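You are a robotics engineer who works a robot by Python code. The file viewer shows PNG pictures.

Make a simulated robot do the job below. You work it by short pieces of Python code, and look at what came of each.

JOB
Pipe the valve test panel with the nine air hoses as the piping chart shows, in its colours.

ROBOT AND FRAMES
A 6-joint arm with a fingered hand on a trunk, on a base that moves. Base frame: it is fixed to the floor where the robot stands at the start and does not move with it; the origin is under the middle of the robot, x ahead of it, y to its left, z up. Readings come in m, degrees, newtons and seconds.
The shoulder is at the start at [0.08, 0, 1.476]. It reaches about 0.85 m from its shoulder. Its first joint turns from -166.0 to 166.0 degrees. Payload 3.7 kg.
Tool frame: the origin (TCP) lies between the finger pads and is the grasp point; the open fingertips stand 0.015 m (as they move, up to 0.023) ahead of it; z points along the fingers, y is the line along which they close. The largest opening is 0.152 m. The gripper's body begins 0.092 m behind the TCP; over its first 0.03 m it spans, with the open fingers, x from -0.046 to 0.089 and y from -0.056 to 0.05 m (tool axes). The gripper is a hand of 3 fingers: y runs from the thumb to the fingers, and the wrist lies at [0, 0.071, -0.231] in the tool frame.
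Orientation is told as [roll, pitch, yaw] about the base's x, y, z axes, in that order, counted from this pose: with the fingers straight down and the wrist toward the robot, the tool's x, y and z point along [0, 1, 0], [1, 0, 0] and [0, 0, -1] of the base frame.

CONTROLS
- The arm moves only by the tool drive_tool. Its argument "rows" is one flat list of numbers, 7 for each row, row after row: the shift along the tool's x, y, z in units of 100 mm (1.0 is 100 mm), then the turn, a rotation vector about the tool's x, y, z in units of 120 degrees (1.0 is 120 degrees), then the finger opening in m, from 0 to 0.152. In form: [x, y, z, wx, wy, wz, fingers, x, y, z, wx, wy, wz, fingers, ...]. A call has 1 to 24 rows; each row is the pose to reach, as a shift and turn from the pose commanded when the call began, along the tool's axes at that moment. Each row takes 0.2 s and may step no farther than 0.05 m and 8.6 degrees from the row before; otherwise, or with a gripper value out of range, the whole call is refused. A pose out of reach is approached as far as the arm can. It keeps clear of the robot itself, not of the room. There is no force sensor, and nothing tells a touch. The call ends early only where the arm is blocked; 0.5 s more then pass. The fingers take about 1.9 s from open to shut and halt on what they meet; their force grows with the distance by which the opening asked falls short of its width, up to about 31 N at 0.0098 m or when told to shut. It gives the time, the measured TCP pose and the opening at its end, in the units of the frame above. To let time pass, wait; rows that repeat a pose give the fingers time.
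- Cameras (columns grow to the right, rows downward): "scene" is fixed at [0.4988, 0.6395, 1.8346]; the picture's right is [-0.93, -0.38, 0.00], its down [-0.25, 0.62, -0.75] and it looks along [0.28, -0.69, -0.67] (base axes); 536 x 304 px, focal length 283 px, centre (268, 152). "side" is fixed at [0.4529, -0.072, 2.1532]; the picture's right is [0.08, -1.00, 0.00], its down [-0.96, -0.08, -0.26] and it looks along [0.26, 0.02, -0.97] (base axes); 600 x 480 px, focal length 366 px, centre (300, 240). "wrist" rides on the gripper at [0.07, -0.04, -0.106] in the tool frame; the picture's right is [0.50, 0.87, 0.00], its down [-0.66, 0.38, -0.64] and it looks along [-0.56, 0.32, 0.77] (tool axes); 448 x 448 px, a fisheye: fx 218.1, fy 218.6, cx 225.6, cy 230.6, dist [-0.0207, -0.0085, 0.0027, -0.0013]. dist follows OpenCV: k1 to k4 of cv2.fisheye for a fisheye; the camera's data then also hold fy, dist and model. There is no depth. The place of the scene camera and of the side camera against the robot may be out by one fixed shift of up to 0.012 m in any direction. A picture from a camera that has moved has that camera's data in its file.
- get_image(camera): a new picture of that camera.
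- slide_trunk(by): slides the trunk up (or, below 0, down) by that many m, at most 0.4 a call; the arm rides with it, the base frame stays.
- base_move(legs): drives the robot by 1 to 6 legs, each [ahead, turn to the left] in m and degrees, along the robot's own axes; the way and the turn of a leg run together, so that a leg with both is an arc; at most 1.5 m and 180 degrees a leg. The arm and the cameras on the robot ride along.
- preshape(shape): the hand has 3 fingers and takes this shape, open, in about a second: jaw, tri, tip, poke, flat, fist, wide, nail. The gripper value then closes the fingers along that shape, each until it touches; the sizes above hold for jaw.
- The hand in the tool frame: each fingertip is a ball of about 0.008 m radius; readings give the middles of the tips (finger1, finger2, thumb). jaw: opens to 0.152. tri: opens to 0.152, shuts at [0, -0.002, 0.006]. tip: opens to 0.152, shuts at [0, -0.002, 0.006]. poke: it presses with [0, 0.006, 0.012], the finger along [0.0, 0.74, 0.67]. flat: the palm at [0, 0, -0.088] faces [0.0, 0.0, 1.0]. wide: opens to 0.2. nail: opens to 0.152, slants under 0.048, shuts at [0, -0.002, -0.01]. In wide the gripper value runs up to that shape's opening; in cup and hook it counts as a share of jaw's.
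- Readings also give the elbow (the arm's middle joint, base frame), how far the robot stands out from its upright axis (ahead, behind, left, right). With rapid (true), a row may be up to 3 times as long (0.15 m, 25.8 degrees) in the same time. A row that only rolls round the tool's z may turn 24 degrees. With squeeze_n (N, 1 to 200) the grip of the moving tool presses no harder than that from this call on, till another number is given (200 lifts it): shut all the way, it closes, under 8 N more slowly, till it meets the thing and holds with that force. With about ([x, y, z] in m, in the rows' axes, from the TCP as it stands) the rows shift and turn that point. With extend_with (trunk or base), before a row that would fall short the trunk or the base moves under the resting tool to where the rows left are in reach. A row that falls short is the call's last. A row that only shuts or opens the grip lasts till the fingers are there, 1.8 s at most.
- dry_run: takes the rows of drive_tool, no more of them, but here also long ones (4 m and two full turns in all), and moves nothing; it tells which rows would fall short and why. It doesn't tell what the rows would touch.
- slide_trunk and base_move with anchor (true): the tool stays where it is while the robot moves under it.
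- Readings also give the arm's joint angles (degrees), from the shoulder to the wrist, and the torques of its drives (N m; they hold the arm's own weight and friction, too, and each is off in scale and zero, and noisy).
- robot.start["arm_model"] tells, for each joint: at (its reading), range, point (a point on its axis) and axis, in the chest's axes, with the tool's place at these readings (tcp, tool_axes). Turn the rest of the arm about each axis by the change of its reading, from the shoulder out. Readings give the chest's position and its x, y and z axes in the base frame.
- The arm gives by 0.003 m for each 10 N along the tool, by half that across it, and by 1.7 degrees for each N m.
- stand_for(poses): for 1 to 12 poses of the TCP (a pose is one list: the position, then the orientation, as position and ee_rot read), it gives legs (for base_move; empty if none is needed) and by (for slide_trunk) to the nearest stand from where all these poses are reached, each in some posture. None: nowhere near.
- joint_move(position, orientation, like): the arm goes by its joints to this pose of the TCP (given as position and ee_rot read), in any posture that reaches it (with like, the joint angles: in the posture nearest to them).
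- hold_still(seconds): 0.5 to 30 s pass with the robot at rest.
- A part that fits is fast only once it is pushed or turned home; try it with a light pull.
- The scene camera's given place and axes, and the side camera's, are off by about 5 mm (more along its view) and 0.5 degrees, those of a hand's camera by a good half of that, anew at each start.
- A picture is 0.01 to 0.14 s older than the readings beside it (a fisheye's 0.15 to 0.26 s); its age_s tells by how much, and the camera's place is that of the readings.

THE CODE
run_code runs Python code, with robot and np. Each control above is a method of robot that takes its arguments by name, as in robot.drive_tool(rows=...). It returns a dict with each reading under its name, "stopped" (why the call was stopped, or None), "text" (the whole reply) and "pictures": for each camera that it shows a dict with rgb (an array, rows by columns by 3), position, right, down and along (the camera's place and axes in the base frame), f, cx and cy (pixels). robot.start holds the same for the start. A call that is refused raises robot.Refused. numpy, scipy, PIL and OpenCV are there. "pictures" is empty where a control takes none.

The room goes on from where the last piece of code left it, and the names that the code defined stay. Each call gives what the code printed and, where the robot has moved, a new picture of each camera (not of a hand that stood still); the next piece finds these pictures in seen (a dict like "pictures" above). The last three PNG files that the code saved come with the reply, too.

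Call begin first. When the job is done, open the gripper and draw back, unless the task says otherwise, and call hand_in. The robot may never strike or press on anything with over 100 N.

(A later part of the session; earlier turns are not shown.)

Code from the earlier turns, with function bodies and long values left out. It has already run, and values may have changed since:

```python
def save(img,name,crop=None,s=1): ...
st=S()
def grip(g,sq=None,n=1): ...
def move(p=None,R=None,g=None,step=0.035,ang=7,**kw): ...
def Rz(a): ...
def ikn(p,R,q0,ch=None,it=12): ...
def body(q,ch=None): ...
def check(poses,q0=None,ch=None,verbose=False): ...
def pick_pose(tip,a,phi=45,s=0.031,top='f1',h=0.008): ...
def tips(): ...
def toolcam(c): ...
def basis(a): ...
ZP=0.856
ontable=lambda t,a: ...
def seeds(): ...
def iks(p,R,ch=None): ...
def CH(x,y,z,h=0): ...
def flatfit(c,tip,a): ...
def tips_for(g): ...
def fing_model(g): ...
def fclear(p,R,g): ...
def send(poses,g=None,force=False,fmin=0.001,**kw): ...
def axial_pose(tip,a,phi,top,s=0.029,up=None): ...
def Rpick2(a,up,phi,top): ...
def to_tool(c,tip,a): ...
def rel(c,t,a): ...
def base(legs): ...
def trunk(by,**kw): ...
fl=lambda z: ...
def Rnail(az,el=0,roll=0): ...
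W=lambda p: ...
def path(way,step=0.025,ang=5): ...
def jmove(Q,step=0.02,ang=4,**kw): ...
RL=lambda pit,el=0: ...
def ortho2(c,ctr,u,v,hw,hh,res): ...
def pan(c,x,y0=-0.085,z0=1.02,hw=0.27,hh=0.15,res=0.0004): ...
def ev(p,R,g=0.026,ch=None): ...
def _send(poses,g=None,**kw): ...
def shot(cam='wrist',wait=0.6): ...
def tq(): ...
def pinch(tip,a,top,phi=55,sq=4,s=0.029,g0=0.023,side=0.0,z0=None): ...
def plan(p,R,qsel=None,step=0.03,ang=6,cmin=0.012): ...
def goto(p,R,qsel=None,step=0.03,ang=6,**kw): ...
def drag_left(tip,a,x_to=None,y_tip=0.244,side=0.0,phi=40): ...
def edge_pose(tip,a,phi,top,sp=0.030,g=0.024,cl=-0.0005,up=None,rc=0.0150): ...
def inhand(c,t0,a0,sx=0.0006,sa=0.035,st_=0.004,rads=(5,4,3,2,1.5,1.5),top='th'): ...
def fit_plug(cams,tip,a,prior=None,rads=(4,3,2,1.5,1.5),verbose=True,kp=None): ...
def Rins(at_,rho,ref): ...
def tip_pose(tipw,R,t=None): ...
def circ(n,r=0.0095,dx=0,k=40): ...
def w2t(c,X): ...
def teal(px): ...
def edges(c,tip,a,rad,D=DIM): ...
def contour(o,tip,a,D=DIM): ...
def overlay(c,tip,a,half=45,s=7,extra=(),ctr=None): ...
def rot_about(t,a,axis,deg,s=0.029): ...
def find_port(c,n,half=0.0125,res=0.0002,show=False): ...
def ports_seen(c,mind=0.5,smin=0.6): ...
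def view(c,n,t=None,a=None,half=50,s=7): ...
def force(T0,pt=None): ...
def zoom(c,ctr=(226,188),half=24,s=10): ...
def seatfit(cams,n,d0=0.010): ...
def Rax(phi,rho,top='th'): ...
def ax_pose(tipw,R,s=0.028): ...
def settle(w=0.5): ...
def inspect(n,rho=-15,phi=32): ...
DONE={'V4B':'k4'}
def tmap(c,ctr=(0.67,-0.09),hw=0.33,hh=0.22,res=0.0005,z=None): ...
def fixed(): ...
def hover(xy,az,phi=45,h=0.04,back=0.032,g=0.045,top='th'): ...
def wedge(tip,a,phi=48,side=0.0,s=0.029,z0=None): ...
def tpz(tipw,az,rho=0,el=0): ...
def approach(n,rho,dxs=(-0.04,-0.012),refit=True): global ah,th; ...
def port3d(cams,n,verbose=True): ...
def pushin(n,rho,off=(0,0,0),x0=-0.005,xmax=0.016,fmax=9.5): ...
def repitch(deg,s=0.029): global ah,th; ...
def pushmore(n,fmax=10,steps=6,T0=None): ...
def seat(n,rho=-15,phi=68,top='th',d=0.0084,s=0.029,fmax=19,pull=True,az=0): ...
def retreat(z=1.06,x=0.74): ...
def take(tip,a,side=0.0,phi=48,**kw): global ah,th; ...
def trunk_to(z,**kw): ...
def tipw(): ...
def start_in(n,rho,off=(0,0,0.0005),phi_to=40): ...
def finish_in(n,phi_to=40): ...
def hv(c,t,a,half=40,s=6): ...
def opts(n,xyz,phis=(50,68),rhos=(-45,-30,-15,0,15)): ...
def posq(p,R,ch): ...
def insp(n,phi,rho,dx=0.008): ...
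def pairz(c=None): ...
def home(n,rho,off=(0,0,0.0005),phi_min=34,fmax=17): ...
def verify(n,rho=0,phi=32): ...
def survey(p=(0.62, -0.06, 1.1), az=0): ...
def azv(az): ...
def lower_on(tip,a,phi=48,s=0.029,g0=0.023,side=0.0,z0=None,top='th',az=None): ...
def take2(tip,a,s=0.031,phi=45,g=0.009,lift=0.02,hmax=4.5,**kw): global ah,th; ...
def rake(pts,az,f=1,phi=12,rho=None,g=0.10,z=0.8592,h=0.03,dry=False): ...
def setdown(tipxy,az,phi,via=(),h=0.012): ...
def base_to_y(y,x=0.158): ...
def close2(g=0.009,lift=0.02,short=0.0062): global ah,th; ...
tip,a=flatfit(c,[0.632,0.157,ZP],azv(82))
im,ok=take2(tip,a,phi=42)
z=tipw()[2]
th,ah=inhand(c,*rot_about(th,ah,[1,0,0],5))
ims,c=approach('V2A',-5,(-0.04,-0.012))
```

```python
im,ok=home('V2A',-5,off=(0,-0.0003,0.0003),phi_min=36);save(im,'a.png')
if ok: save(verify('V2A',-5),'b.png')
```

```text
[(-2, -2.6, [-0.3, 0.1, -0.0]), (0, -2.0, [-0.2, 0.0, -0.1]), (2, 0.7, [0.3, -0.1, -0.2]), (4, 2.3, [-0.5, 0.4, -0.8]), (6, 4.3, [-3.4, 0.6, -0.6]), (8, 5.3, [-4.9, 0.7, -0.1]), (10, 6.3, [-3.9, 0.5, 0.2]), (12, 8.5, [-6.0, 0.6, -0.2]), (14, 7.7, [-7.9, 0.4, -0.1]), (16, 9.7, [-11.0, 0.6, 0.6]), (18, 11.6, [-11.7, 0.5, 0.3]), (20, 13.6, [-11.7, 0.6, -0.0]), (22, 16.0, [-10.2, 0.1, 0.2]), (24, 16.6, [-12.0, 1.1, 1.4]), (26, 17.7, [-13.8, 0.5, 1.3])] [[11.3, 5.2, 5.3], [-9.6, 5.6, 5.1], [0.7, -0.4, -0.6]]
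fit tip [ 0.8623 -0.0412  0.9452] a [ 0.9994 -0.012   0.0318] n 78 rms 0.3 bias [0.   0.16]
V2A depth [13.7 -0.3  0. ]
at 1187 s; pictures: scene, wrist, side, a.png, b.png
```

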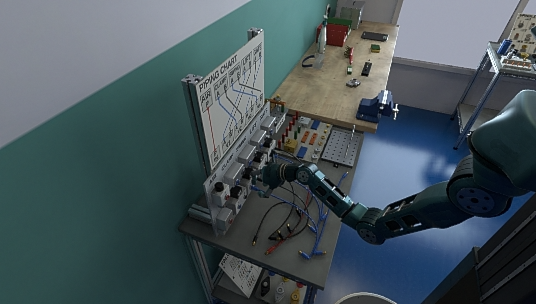

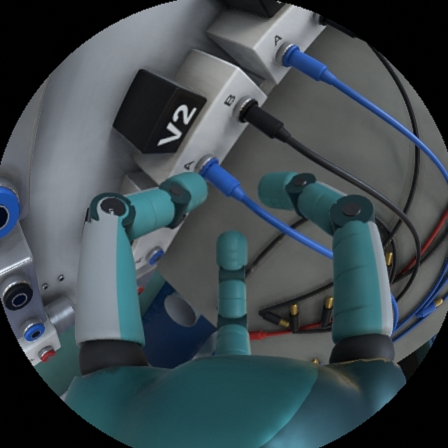

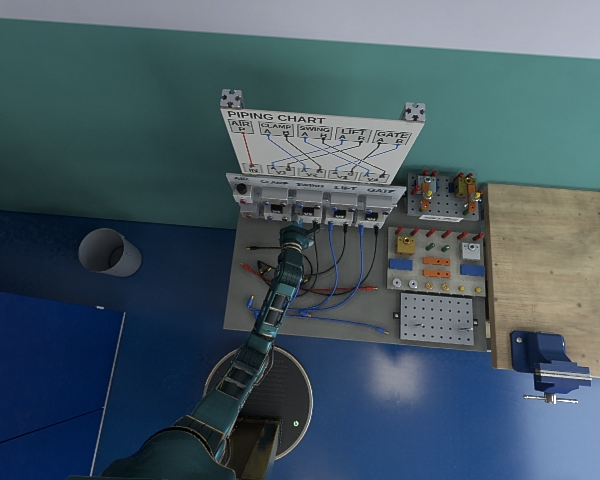

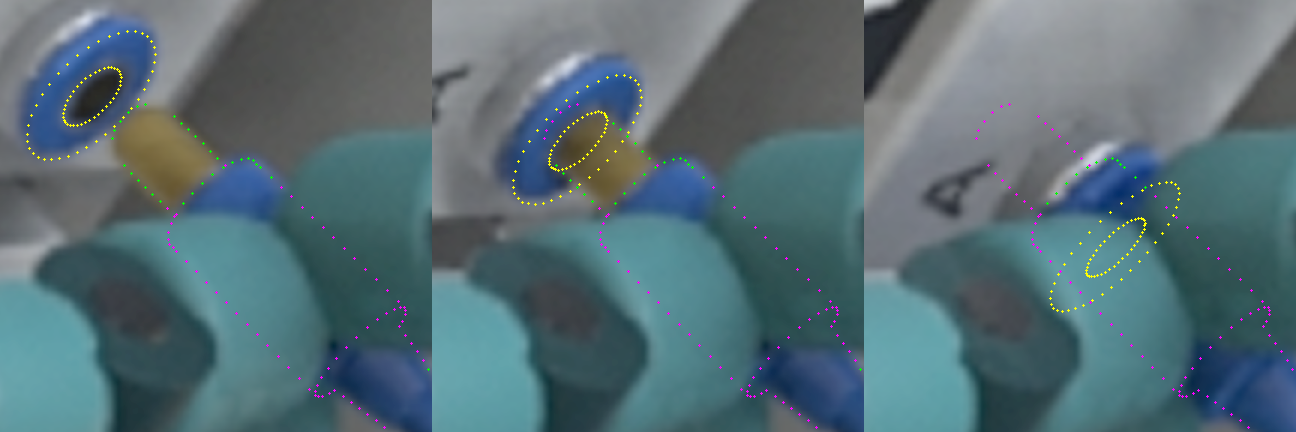

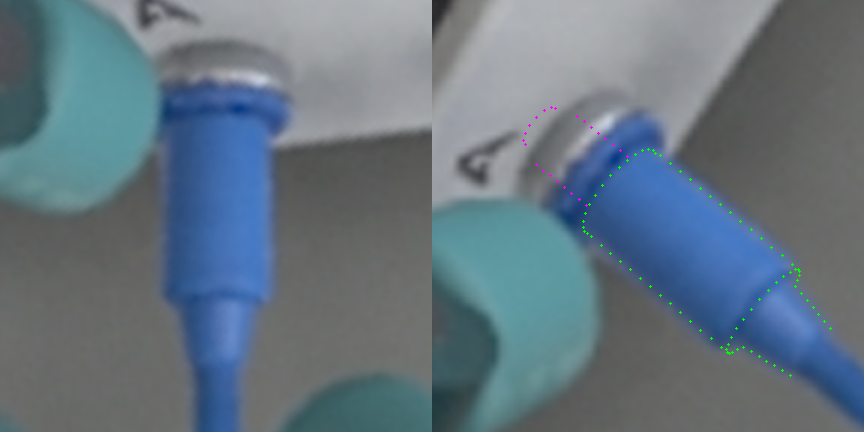

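```python
DONE['V2A']='b1'
retreat(1.05)
trunk_to(1.24,anchor=True)
for az,phi in ((86,40),(82,40),(78,40)): print(ev(*pick_pose([0.762,0.145,ZP],azv(az),phi,s=0.031,top='th',h=0.01)))
c,a=hover([0.762,0.145],78,phi=40)
tip,a=flatfit(c,[0.762,0.145,ZP],azv(92));print(np.degrees(np.arctan2(a[1],a[0])))
save(np.hstack([overlay(c,tip,a),tmap(c,(0.745,0.11),0.07875,0.07875,0.00025)]),'a.png');save(fixed(),'b.png')
```

```text
trunk [0.1588, 0.1103, 1.2387] p [ 0.7395 -0.0382  1.0516]
[([21, 50, 0, 38, 79, -106, 85], 0.007, 'low')]
[([22, 45, 0, 49, 81, -104, 91], 0.012, 'low')]
[([22, 41, 0, 57, 81, -101, 96], 0.017, 'low')]
q [  22.7   41.     0.    61.2   82.2 -102.1  100.4]
fit tip [0.7601 0.1467 0.856 ] a [-0.1425  0.9898  0.    ] n 62 rms 0.17 bias [ 0.02 -0.17]
98.1921608841129
at 1197 s; pictures: scene, wrist, side, a.png, b.png
```

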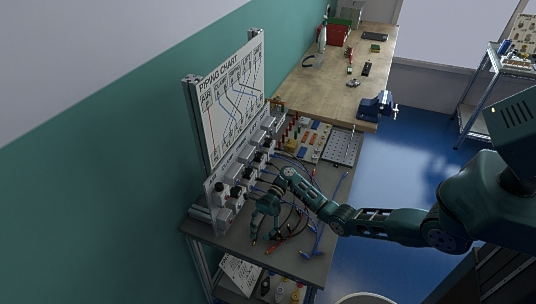

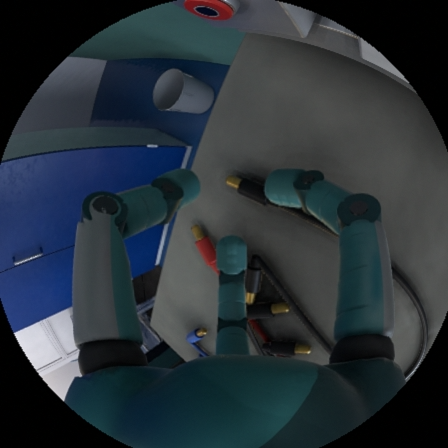

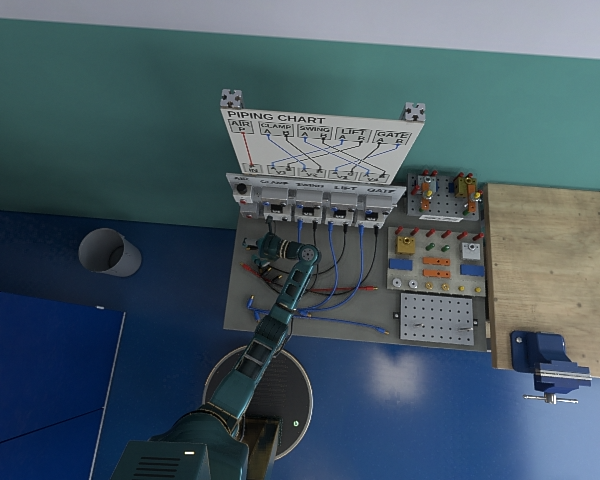

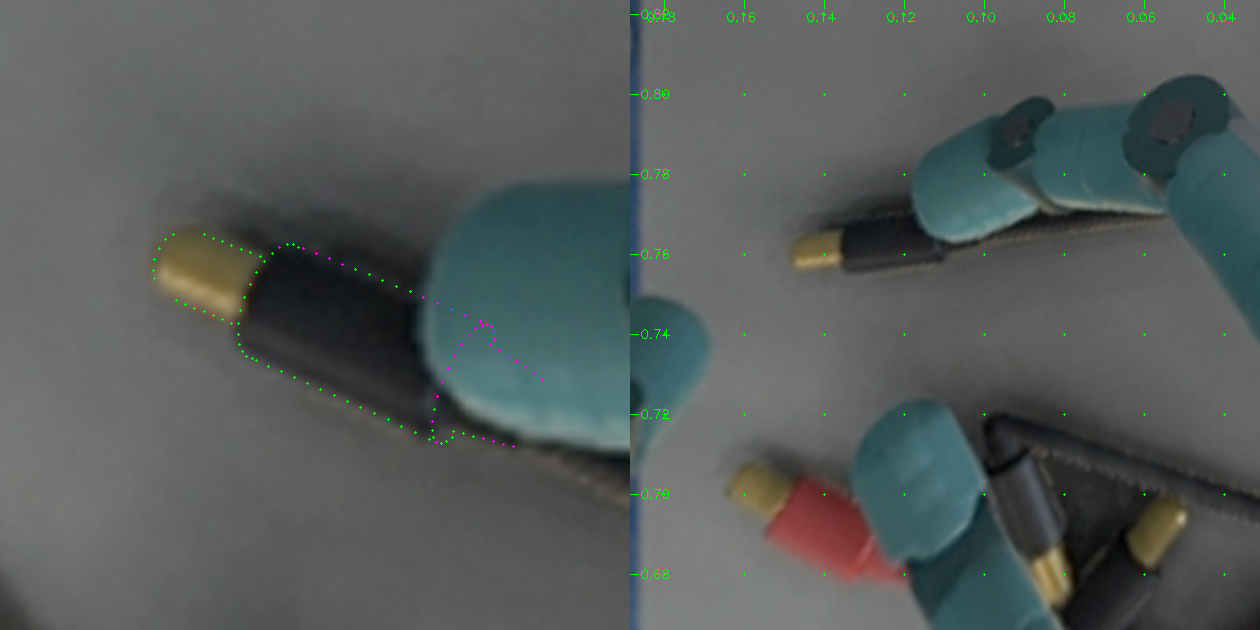

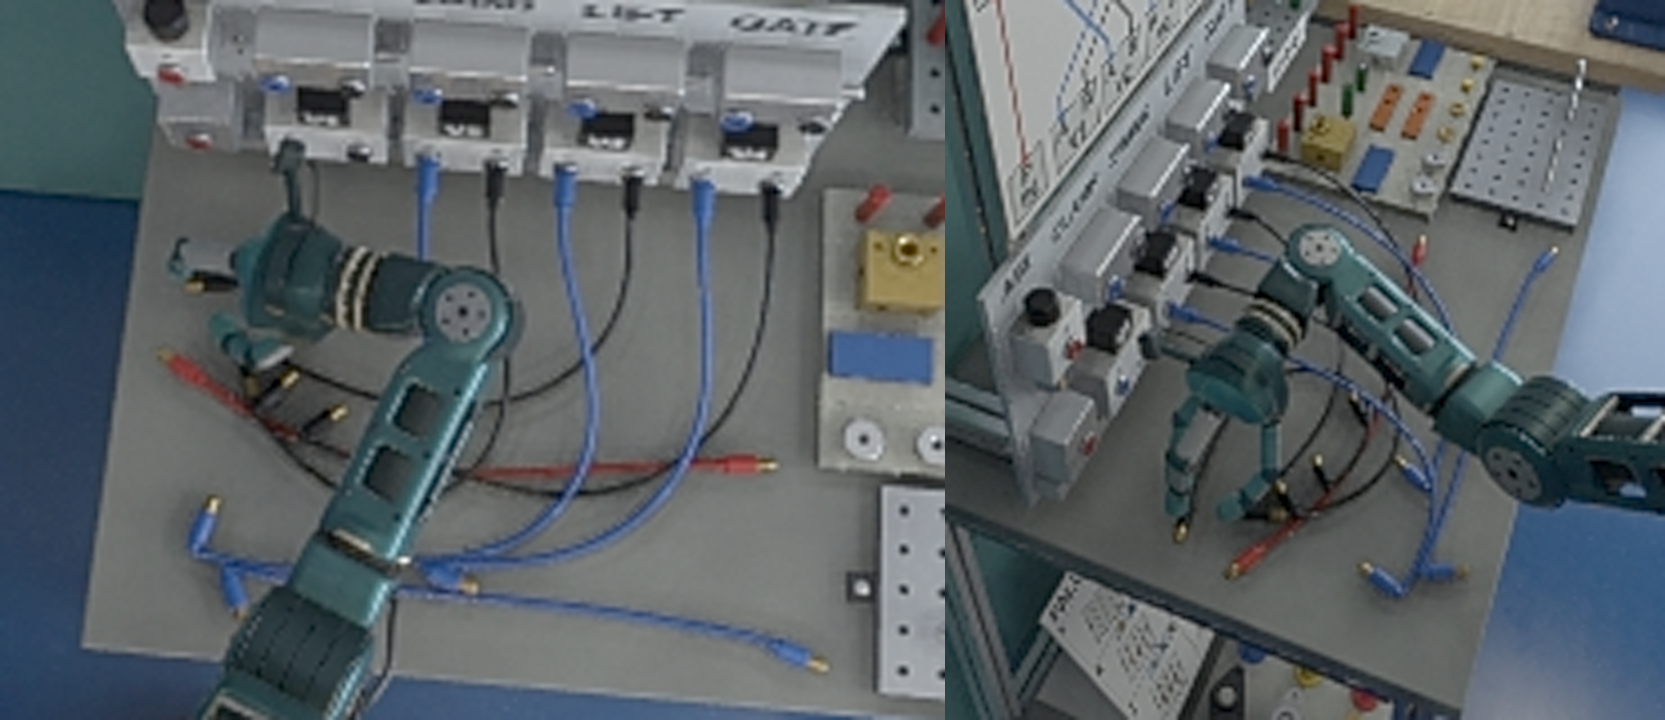

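```python
im,ok=take2(tip,a,phi=41,az=84,g0=0.026,s=0.030);save(im,'a.png')
```

```text
fit tip [0.7606 0.1471 0.856 ] a [-0.1339  0.991   0.    ] n 70 rms 0.17 bias [ 0.06 -0.23]
[(3.0, [860.1, 860.7], 0.1), (0.0, [859.5, 861.2], 2.4), (-1.5, [858.4, 859.4], 4.5)]
fit tip [-0.0074 -0.0109  0.0275] a [-0.2037 -0.739   0.6422] n 64 rms 0.24 bias [-0.15  0.25]
pair above axis 2.8 lateral 0.9 station 34.2 27.2
0.0168 [[12.1, 7.0, 5.0], [-12.2, 7.3, 4.5], [-0.5, -6.4, -0.4]]
0.0161 [[10.9, 5.8, 3.9], [-12.2, 7.3, 4.5], [0.1, -0.8, -1.6]]
0.0166 [[10.1, 6.2, 4.4], [-10.7, 5.7, 4.5], [0.7, -1.3, -3.9]]
fit tip [-0.0028 -0.0121  0.0286] a [-0.0746 -0.7692  0.6346] n 45 rms 0.23 bias [-0.31 -0.11]
[(30.5, [10.7, -5.1, -4.9]), (28.4, [-10.0, -4.1, -6.1]), (29.2, [1.4, -11.7, -14.0])]
held True
at 1213 s; pictures: scene, wrist, side, a.png
```

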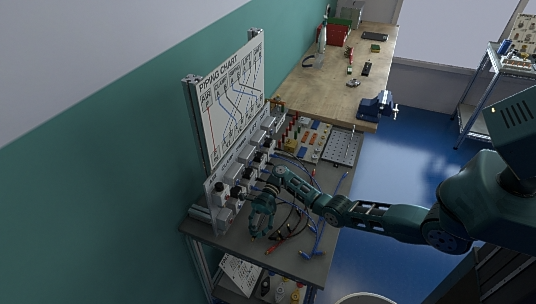

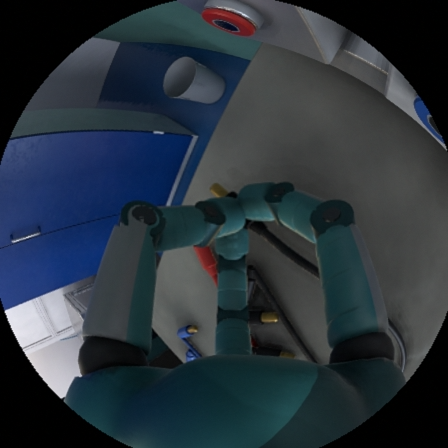

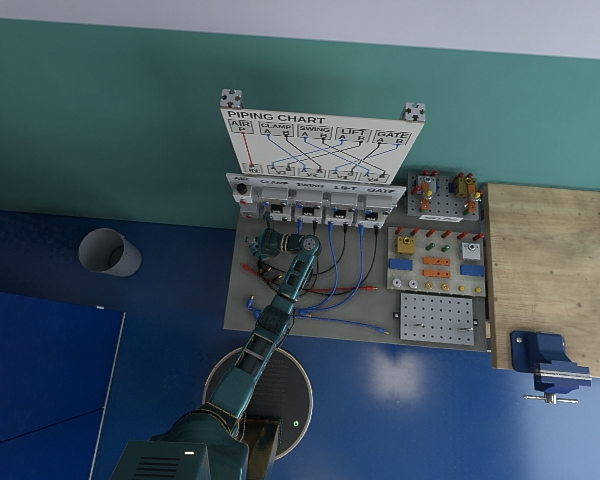

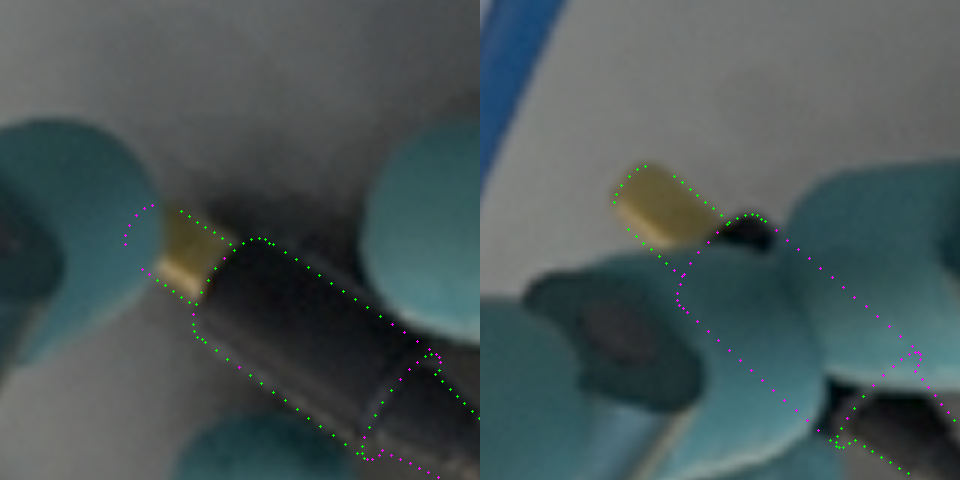

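```python
send(path([tpz([0.745,0.18,0.94],80),tpz([0.73,0.21,1.03],65)],0.025,5),quiet=True)
trunk_to(1.47);z=tipw()[2]
send(path([tpz([0.72,0.20,z+0.03],48,-5)],0.02,4),quiet=True)
c=shot();th,ah=inhand(c,th,ah);print(tips(),tipw(),st.q);save(hv(c,th,ah),'a.png')
save(fixed(),'b.png')
```

```text
trunk [0.16, 0.1095, 1.4672] p [0.7186 0.1833 1.2793]
fit tip [-0.0015 -0.0127  0.0277] a [-0.0462 -0.7906  0.6106] n 38 rms 0.25 bias [-0.19 -0.09]
[[10.1, 6.2, 4.4], [-9.5, 5.4, 4.0], [-0.1, -0.4, -3.1]] [0.7166 0.2008 1.3097] [ 16.9  28.7   0.  131.1  65.6 -82.9 156.5]
at 1222 s; pictures: scene, wrist, side, a.png, b.png
```

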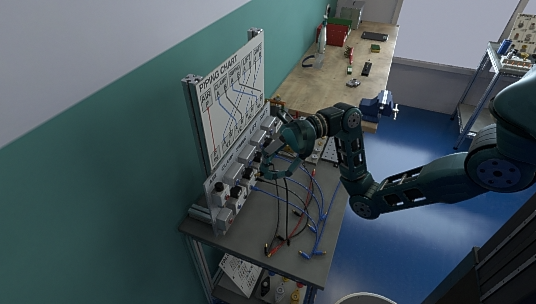

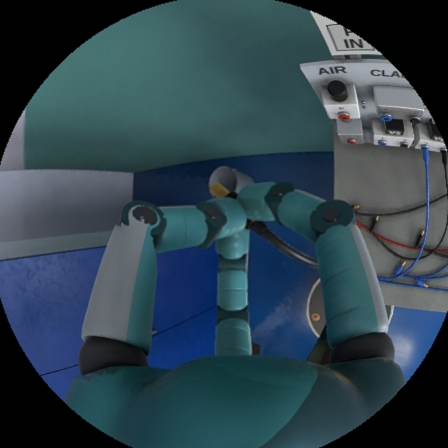

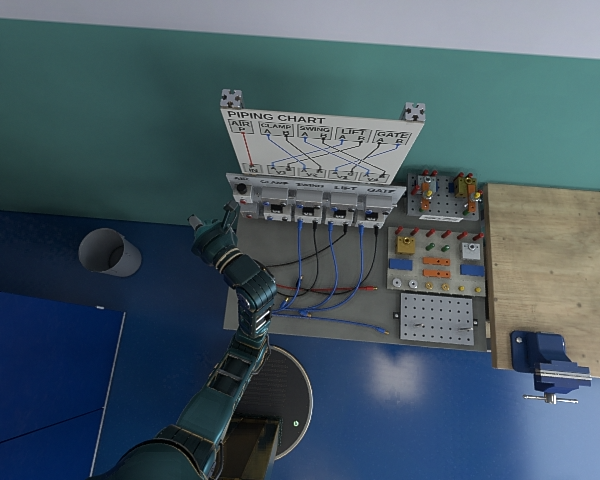

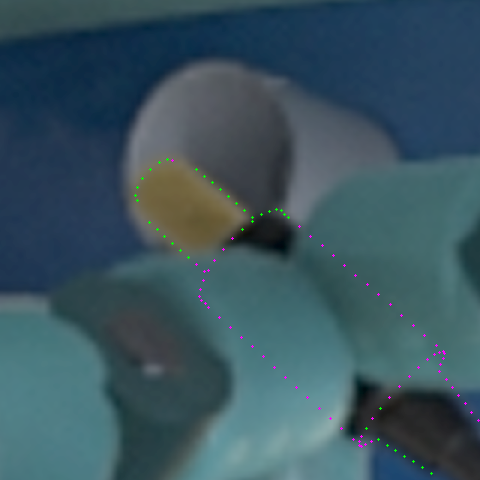

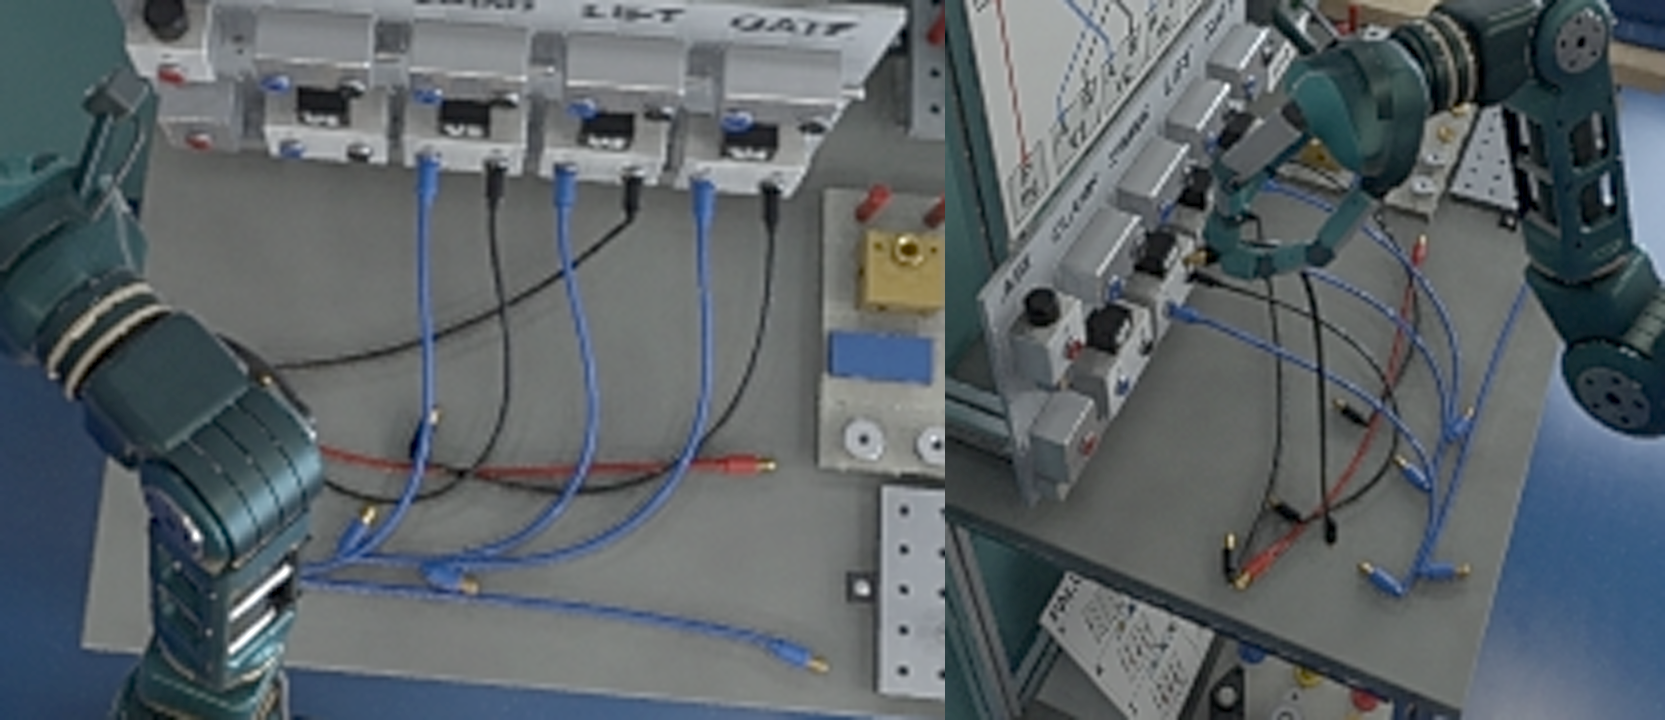

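```python
z=tipw()[2]
send(path([tpz([0.715,0.21,z],42,-12)],0.012,3),quiet=True)
trunk_to(1.42)
send(path([tpz([0.735,0.13,1.13],22,-14),tpz([0.77,0.05,1.03],8,-8),tpz([0.785,0.012,0.97],0,0)],0.02,4),quiet=True)
c=shot();th,ah=inhand(c,*rot_about(th,ah,[1,0,0],5))
ims,c=approach('V1B',2,(-0.04,-0.012));print(rel(c,th,ah))
save(np.hstack(ims),'a.png');save(fixed(),'b.png')
```

```text
trunk [0.1583, 0.1108, 1.4248] p [0.6881 0.1927 1.2814]
fit tip [-0.0004 -0.0141  0.0266] a [-0.0122 -0.8322  0.5543] n 44 rms 0.23 bias [-0.17 -0.06]
fit tip [-0.001  -0.0137  0.0275] a [-0.028  -0.8179  0.5747] n 46 rms 0.21 bias [-0.35 -0.06]
-0.04 tip-port [-39.7   0.8  -0.9] axis [ 1.     0.012 -0.022] port (array([ 0.    ,  0.0012, -0.0004]), 0.7238786816596985, 1.0)
fit tip [-0.0006 -0.0141  0.0269] a [-0.0184 -0.8286  0.5596] n 47 rms 0.21 bias [-0.21 -0.07]
-0.012 tip-port [-12.7   0.4   0.6] axis [ 1.    -0.008  0.019] port (array([ 0.    ,  0.0016, -0.0004]), 0.5985405445098877, 1.0)
q [ 14.3  15.9   0.   82.2  28.  -26.  151. ] [[10.1, 6.2, 4.4], [-9.5, 5.4, 4.0], [-0.6, -0.1, -3.4]]
[(np.float64(29.6), np.float64(12.5), [10.2, -4.2, -5.9]), (np.float64(28.8), np.float64(12.4), [-9.4, -4.4, -6.8]), (np.float64(28.5), np.float64(17.3), [-0.5, -9.7, -14.3])]
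at 1236 s; pictures: scene, wrist, side, a.png, b.png
```

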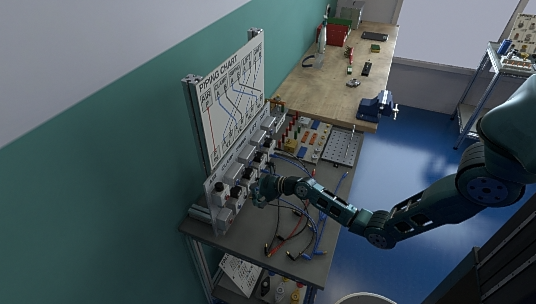

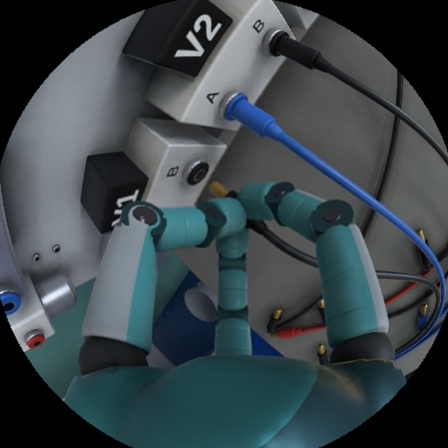

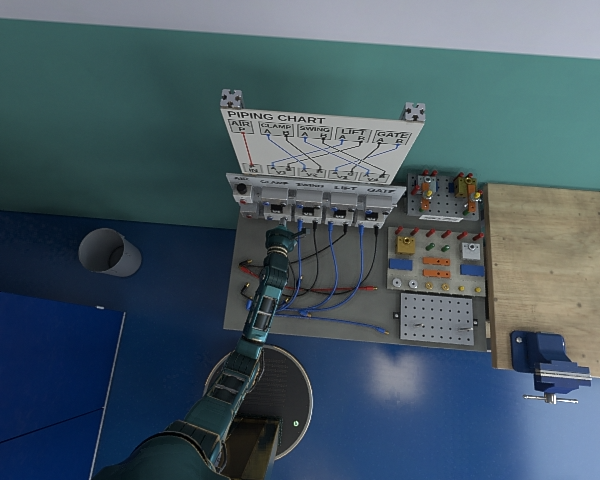

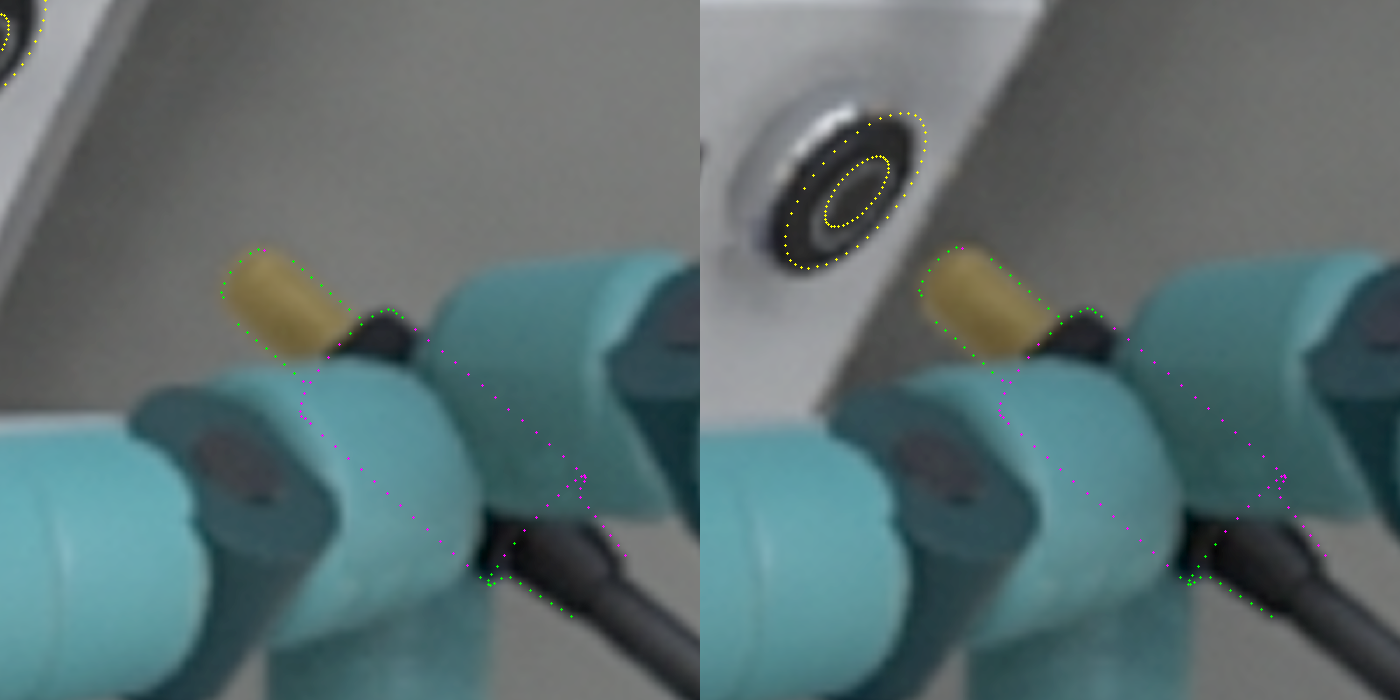

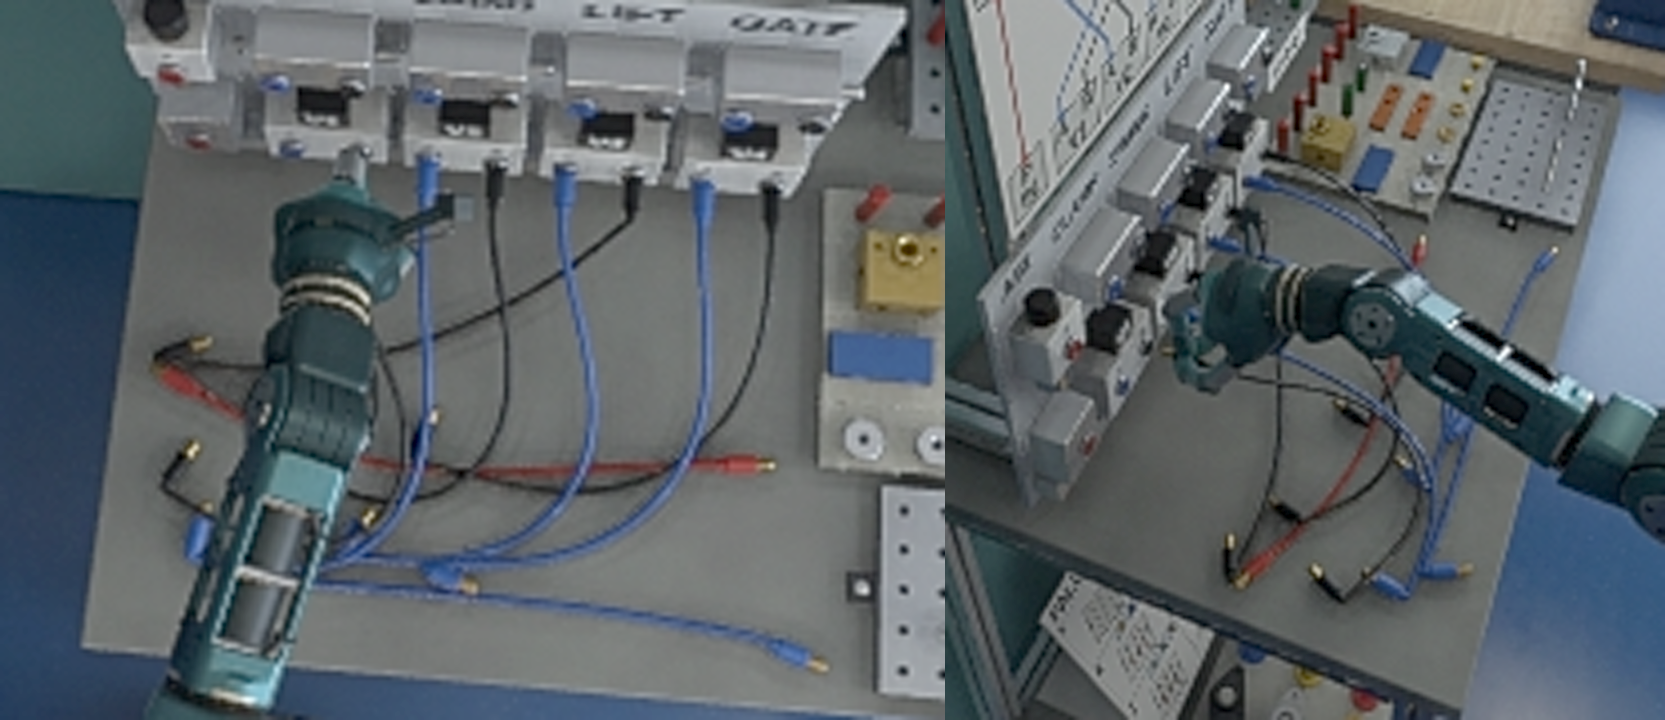

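```python
im,ok=home('V1B',2,off=(0,0.0010,0),phi_min=39);save(im,'a.png')
if ok: save(verify('V1B',0),'b.png')
```

```text
[(-2, -2.0, [0.2, -0.0, 0.2]), (0, -0.2, [-0.8, 0.1, 0.7]), (2, 2.1, [-0.0, 0.1, 0.2]), (4, 4.1, [-4.0, 0.1, -0.3]), 'repitch', (6, 4.6, [-1.4, -0.1, 0.5]), (8, 7.8, [-1.5, -0.1, 0.9]), (10, 8.5, [-2.4, 0.2, 0.5]), (12, 9.8, [-4.0, -0.0, 0.7]), (14, 10.5, [-7.4, 0.6, 2.2]), (16, 11.5, [-9.4, 0.5, 2.3]), (18, 12.5, [-10.7, 0.1, 2.2]), (20, 16.6, [-8.1, -0.5, 1.5]), (22, 16.7, [-11.4, 0.2, 1.9]), (24, 17.7, [-14.2, 0.9, 2.3])] [[11.6, 6.5, 3.6], [-9.5, 5.4, 4.0], [0.6, -0.1, -3.3]]
fit tip [0.8635 0.0121 0.9453] a [ 1.      0.     -0.0082] n 66 rms 0.29 bias [ 0.   -0.17]
V1B depth [14.9  0.1  0.1]
at 1262 s; pictures: scene, wrist, side, a.png, b.png
```

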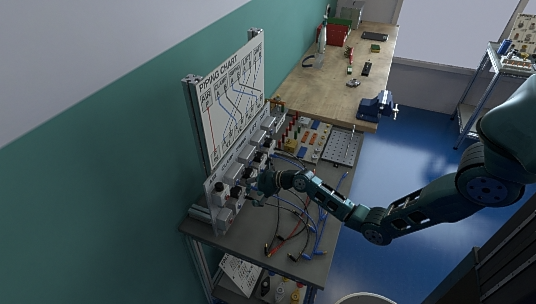

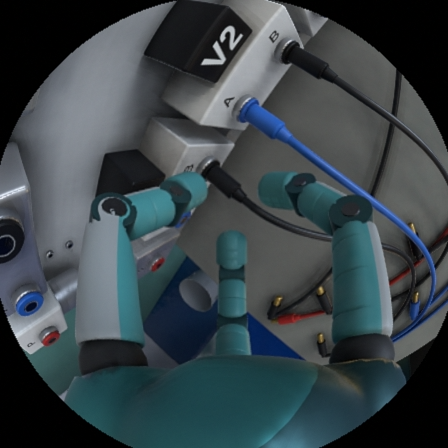

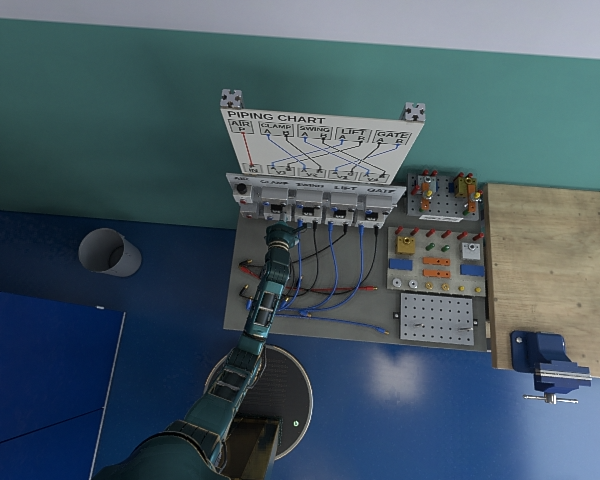

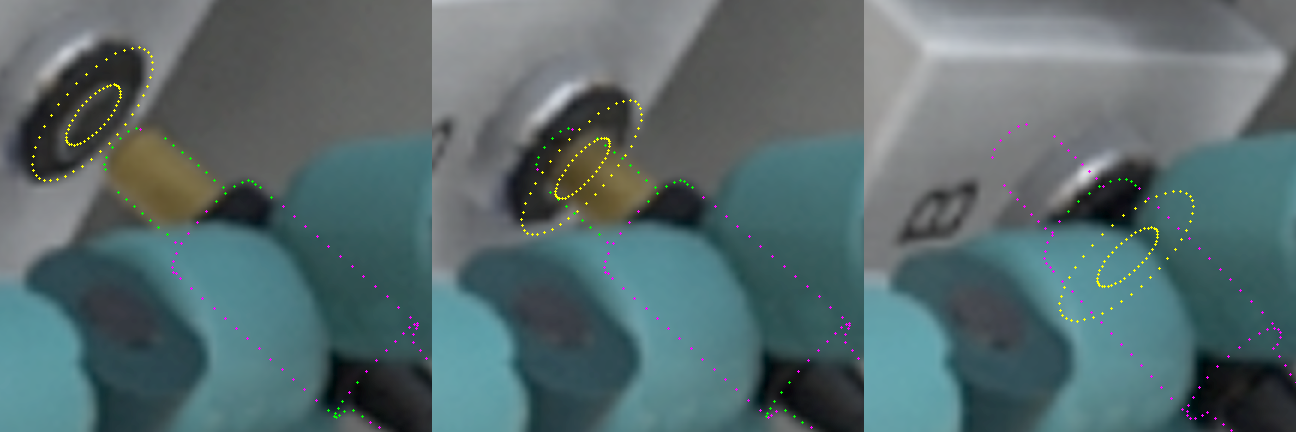

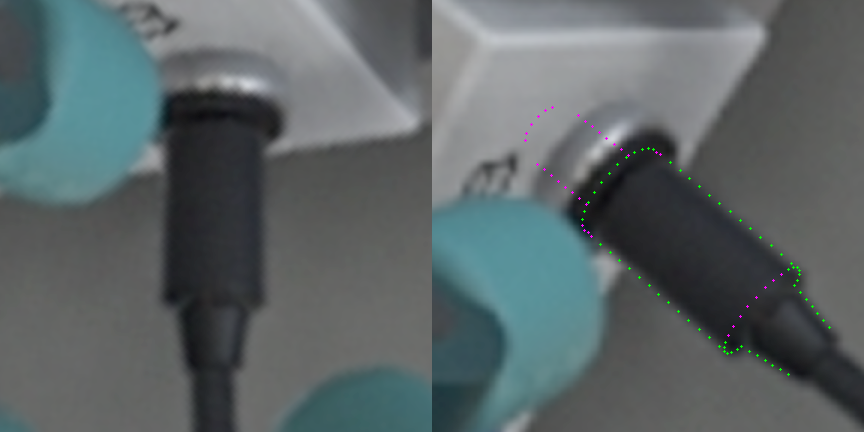

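```python
DONE['V1B']='k3'
retreat(1.08)
goto(np.array([0.66,0.06,1.14]),Rz(45)@Rax(45,0),quiet=True);print(st.q)
base_to_y(-0.08)
for az in (-115,-105): print(ev(*pick_pose([0.505,-0.36,ZP],azv(az),45,s=0.031,top='th',h=0.01),ch=CH(0.158,-0.08,1.34)))
print(ev(*pick_pose([0.65,-0.34,ZP],azv(-90),45,s=0.031,top='th',h=0.01),ch=CH(0.158,-0.08,1.30)))
for n in ('V1A','IN'):
    for phi in (30,45): print(n,phi,ev(*insp(n,phi,0),ch=CH(0.158,-0.08,1.36)))
```

```text
[ 37.   14.6   0.  117.7  80.7 -87.1 132.8]
base [0.1583, -0.0835, -1.0] p [ 0.6561 -0.1439  1.1384] [0.535, 0.268, 0.304, 0.304]
[([9, 13, 0, 77, -85, -106, -89], 0.046, 'table')]
[([8, 6, 0, 87, -85, -97, -92], 0.046, 'table')]
[([2, 20, 0, 76, -85, -88, -96], 0.046, 'table')]
V1A 30 [([-19, 26, 0, 84, -27, -44, -153], 0.022, 'cCLB'), ([-19, 26, 0, 84, 153, 44, 27], 0.022, 'cCLB')]
V1A 45 [([-21, 18, 0, 85, -50, -28, -131], 0.054, 'cCLB'), ([-21, 18, 0, 85, 130, 28, 49], 0.054, 'cCLB')]
IN 30 [([-27, 31, 0, 75, -38, -45, -141], 0.02, 'cCLA'), ([-28, 31, 0, 75, 142, 45, 39], 0.02, 'cCLA')]
IN 45 [([-30, 24, 0, 76, -65, -33, -117], 0.053, 'cCLA'), ([-30, 24, 0, 76, 115, 33, 63], 0.053, 'cCLA')]
at 1275 s; pictures: scene, wrist, side
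```

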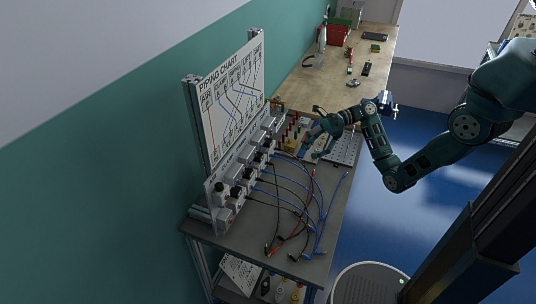

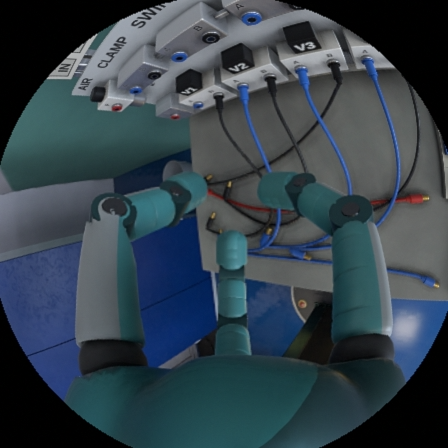

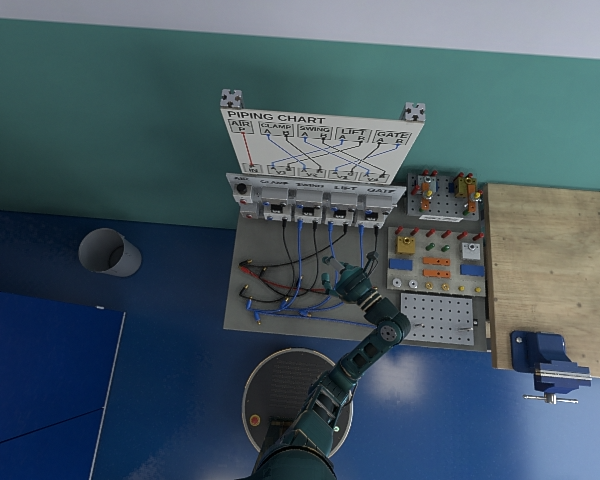

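```python
def lowz(ps):
    q=st.q.copy();m=9
    for p,R in ps:
        q,e=ikn(p,R,q);S=body(q);on=S[:,0]+S[:,3]>0.55;F=fing_model(st.g);X=p+F[:,:3]@R.T
        m=min(m,(X[:,2]-F[:,3]).min(),(S[on,2]-S[on,3]).min() if on.any() else 9)
    return round(m,3)
ps=plan(np.array([0.56,-0.28,1.10]),Rz(-100)@Rax(45,0));print(len(ps),lowz(ps),check(ps))
if lowz(ps)>0.98:
    send(ps)
    trunk_to(1.34,anchor=True)
    c,a=hover([0.505,-0.36],-112)
    save(tmap(c,(0.53,-0.34),0.09,0.09,0.00025),'a.png')
```

```text
57 1.069 {'ok': np.True_, 'margin': np.float64(2.0), 'clear': (np.float64(0.204), 'chart'), 'jstep': np.float64(5.9), 'q': array([  -3. ,   15. ,    0. ,  107.4,  -92.3, -102.9, -122.1])}
t 1287.4 p [ 0.5594 -0.2793  1.1018] dp(mm) [-0.6  0.7  1.8] da [-0.1  0.2 -0.3] q [  -3.    15.1    0.   107.2  -92.5 -103.1 -122.2] w 0.0339
trunk [0.1554, -0.0815, 1.3409] p [ 0.561  -0.2793  1.101 ]
q [   7.1   10.9    0.    85.7  -86.6 -104.3  -95.7]
at 1294 s; pictures: scene, wrist, side, a.png
```

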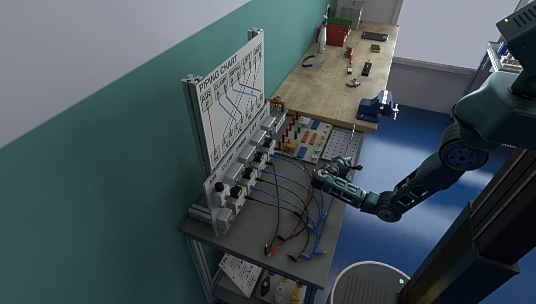

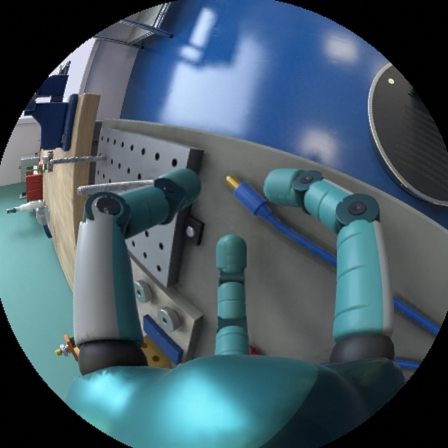

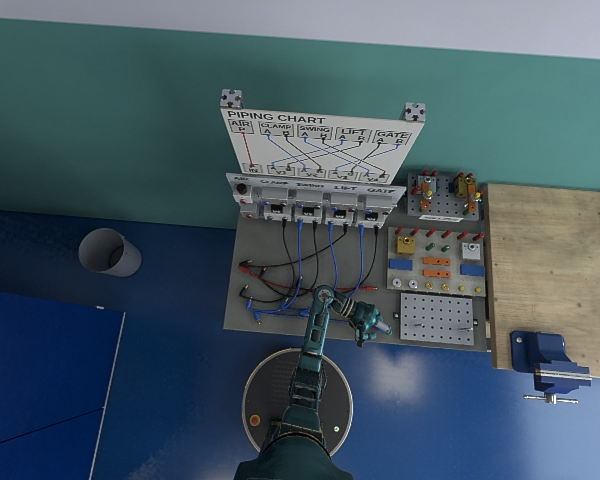

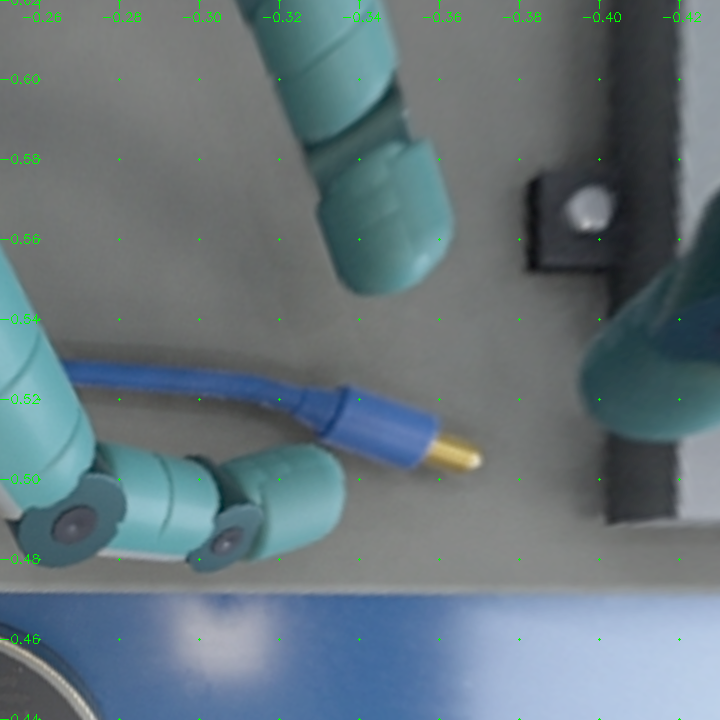

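```python
tip,a=flatfit(c,[0.504,-0.370,ZP],azv(-108))
im,ok=take2(tip,a,phi=46);save(im,'a.png')
if ok:
    send(path([tpz([0.53,-0.37,0.98],-100),tpz([0.58,-0.37,1.09],-85),tpz([0.64,-0.34,1.13],-65)],0.025,5),quiet=True)
    trunk_to(1.47)
    c=shot();th,ah=inhand(c,th,ah);print(tips(),tipw(),st.q);save(np.hstack([im,hv(c,th,ah)]),'a.png')
save(fixed(),'b.png')
```

```text
fit tip [ 0.5048 -0.3681  0.856 ] a [-0.3252 -0.9457 -0.    ] n 98 rms 0.24 bias [-0.21  0.07]
fit tip [ 0.5035 -0.3688  0.856 ] a [-0.3177 -0.9482 -0.    ] n 70 rms 0.26 bias [-0.18  0.23]
[(3.0, [861.4, 861.6], -0.2), (0.0, [859.0, 859.2], 2.1), (-1.5, [859.1, 858.7], 5.4)]
fit tip [-0.0007 -0.0103  0.0317] a [ 0.0028 -0.6943  0.7197] n 86 rms 0.23 bias [-0.22  0.08]
pair above axis 3.5 lateral 1.0 station 32.4 32.2
0.0173 [[12.3, 7.2, 4.3], [-11.7, 7.1, 3.1], [0.1, -6.3, 1.4]]
0.0162 [[11.3, 6.3, 4.2], [-11.4, 6.4, 3.6], [-0.4, 0.8, -5.1]]
0.0155 [[11.3, 6.3, 4.2], [-10.3, 6.2, 3.7], [-0.8, 1.5, -3.0]]
fit tip [-0.0015 -0.0111  0.0322] a [-0.0473 -0.6858  0.7263] n 44 rms 0.23 bias [-0.27 -0.22]
[(32.8, [11.2, -5.1, -4.1]), (32.1, [-10.3, -4.7, -5.1]), (34.2, [-0.9, -10.9, -10.3])]
held True
trunk [0.1565, -0.081, 1.4682] p [ 0.6262 -0.3104  1.2767]
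fit tip [-0.0003 -0.0126  0.0304] a [-0.0134 -0.7417  0.6705] n 43 rms 0.26 bias [-0.09 -0.2 ]
[[11.3, 6.3, 4.2], [-10.3, 6.2, 3.7], [-0.8, 1.5, -3.0]] [ 0.6397 -0.3386  1.2663] [   4.6   19.6    0.   133.   -61.9  -77.3 -156.2]
at 1317 s; pictures: scene, wrist, side, a.png, b.png
```

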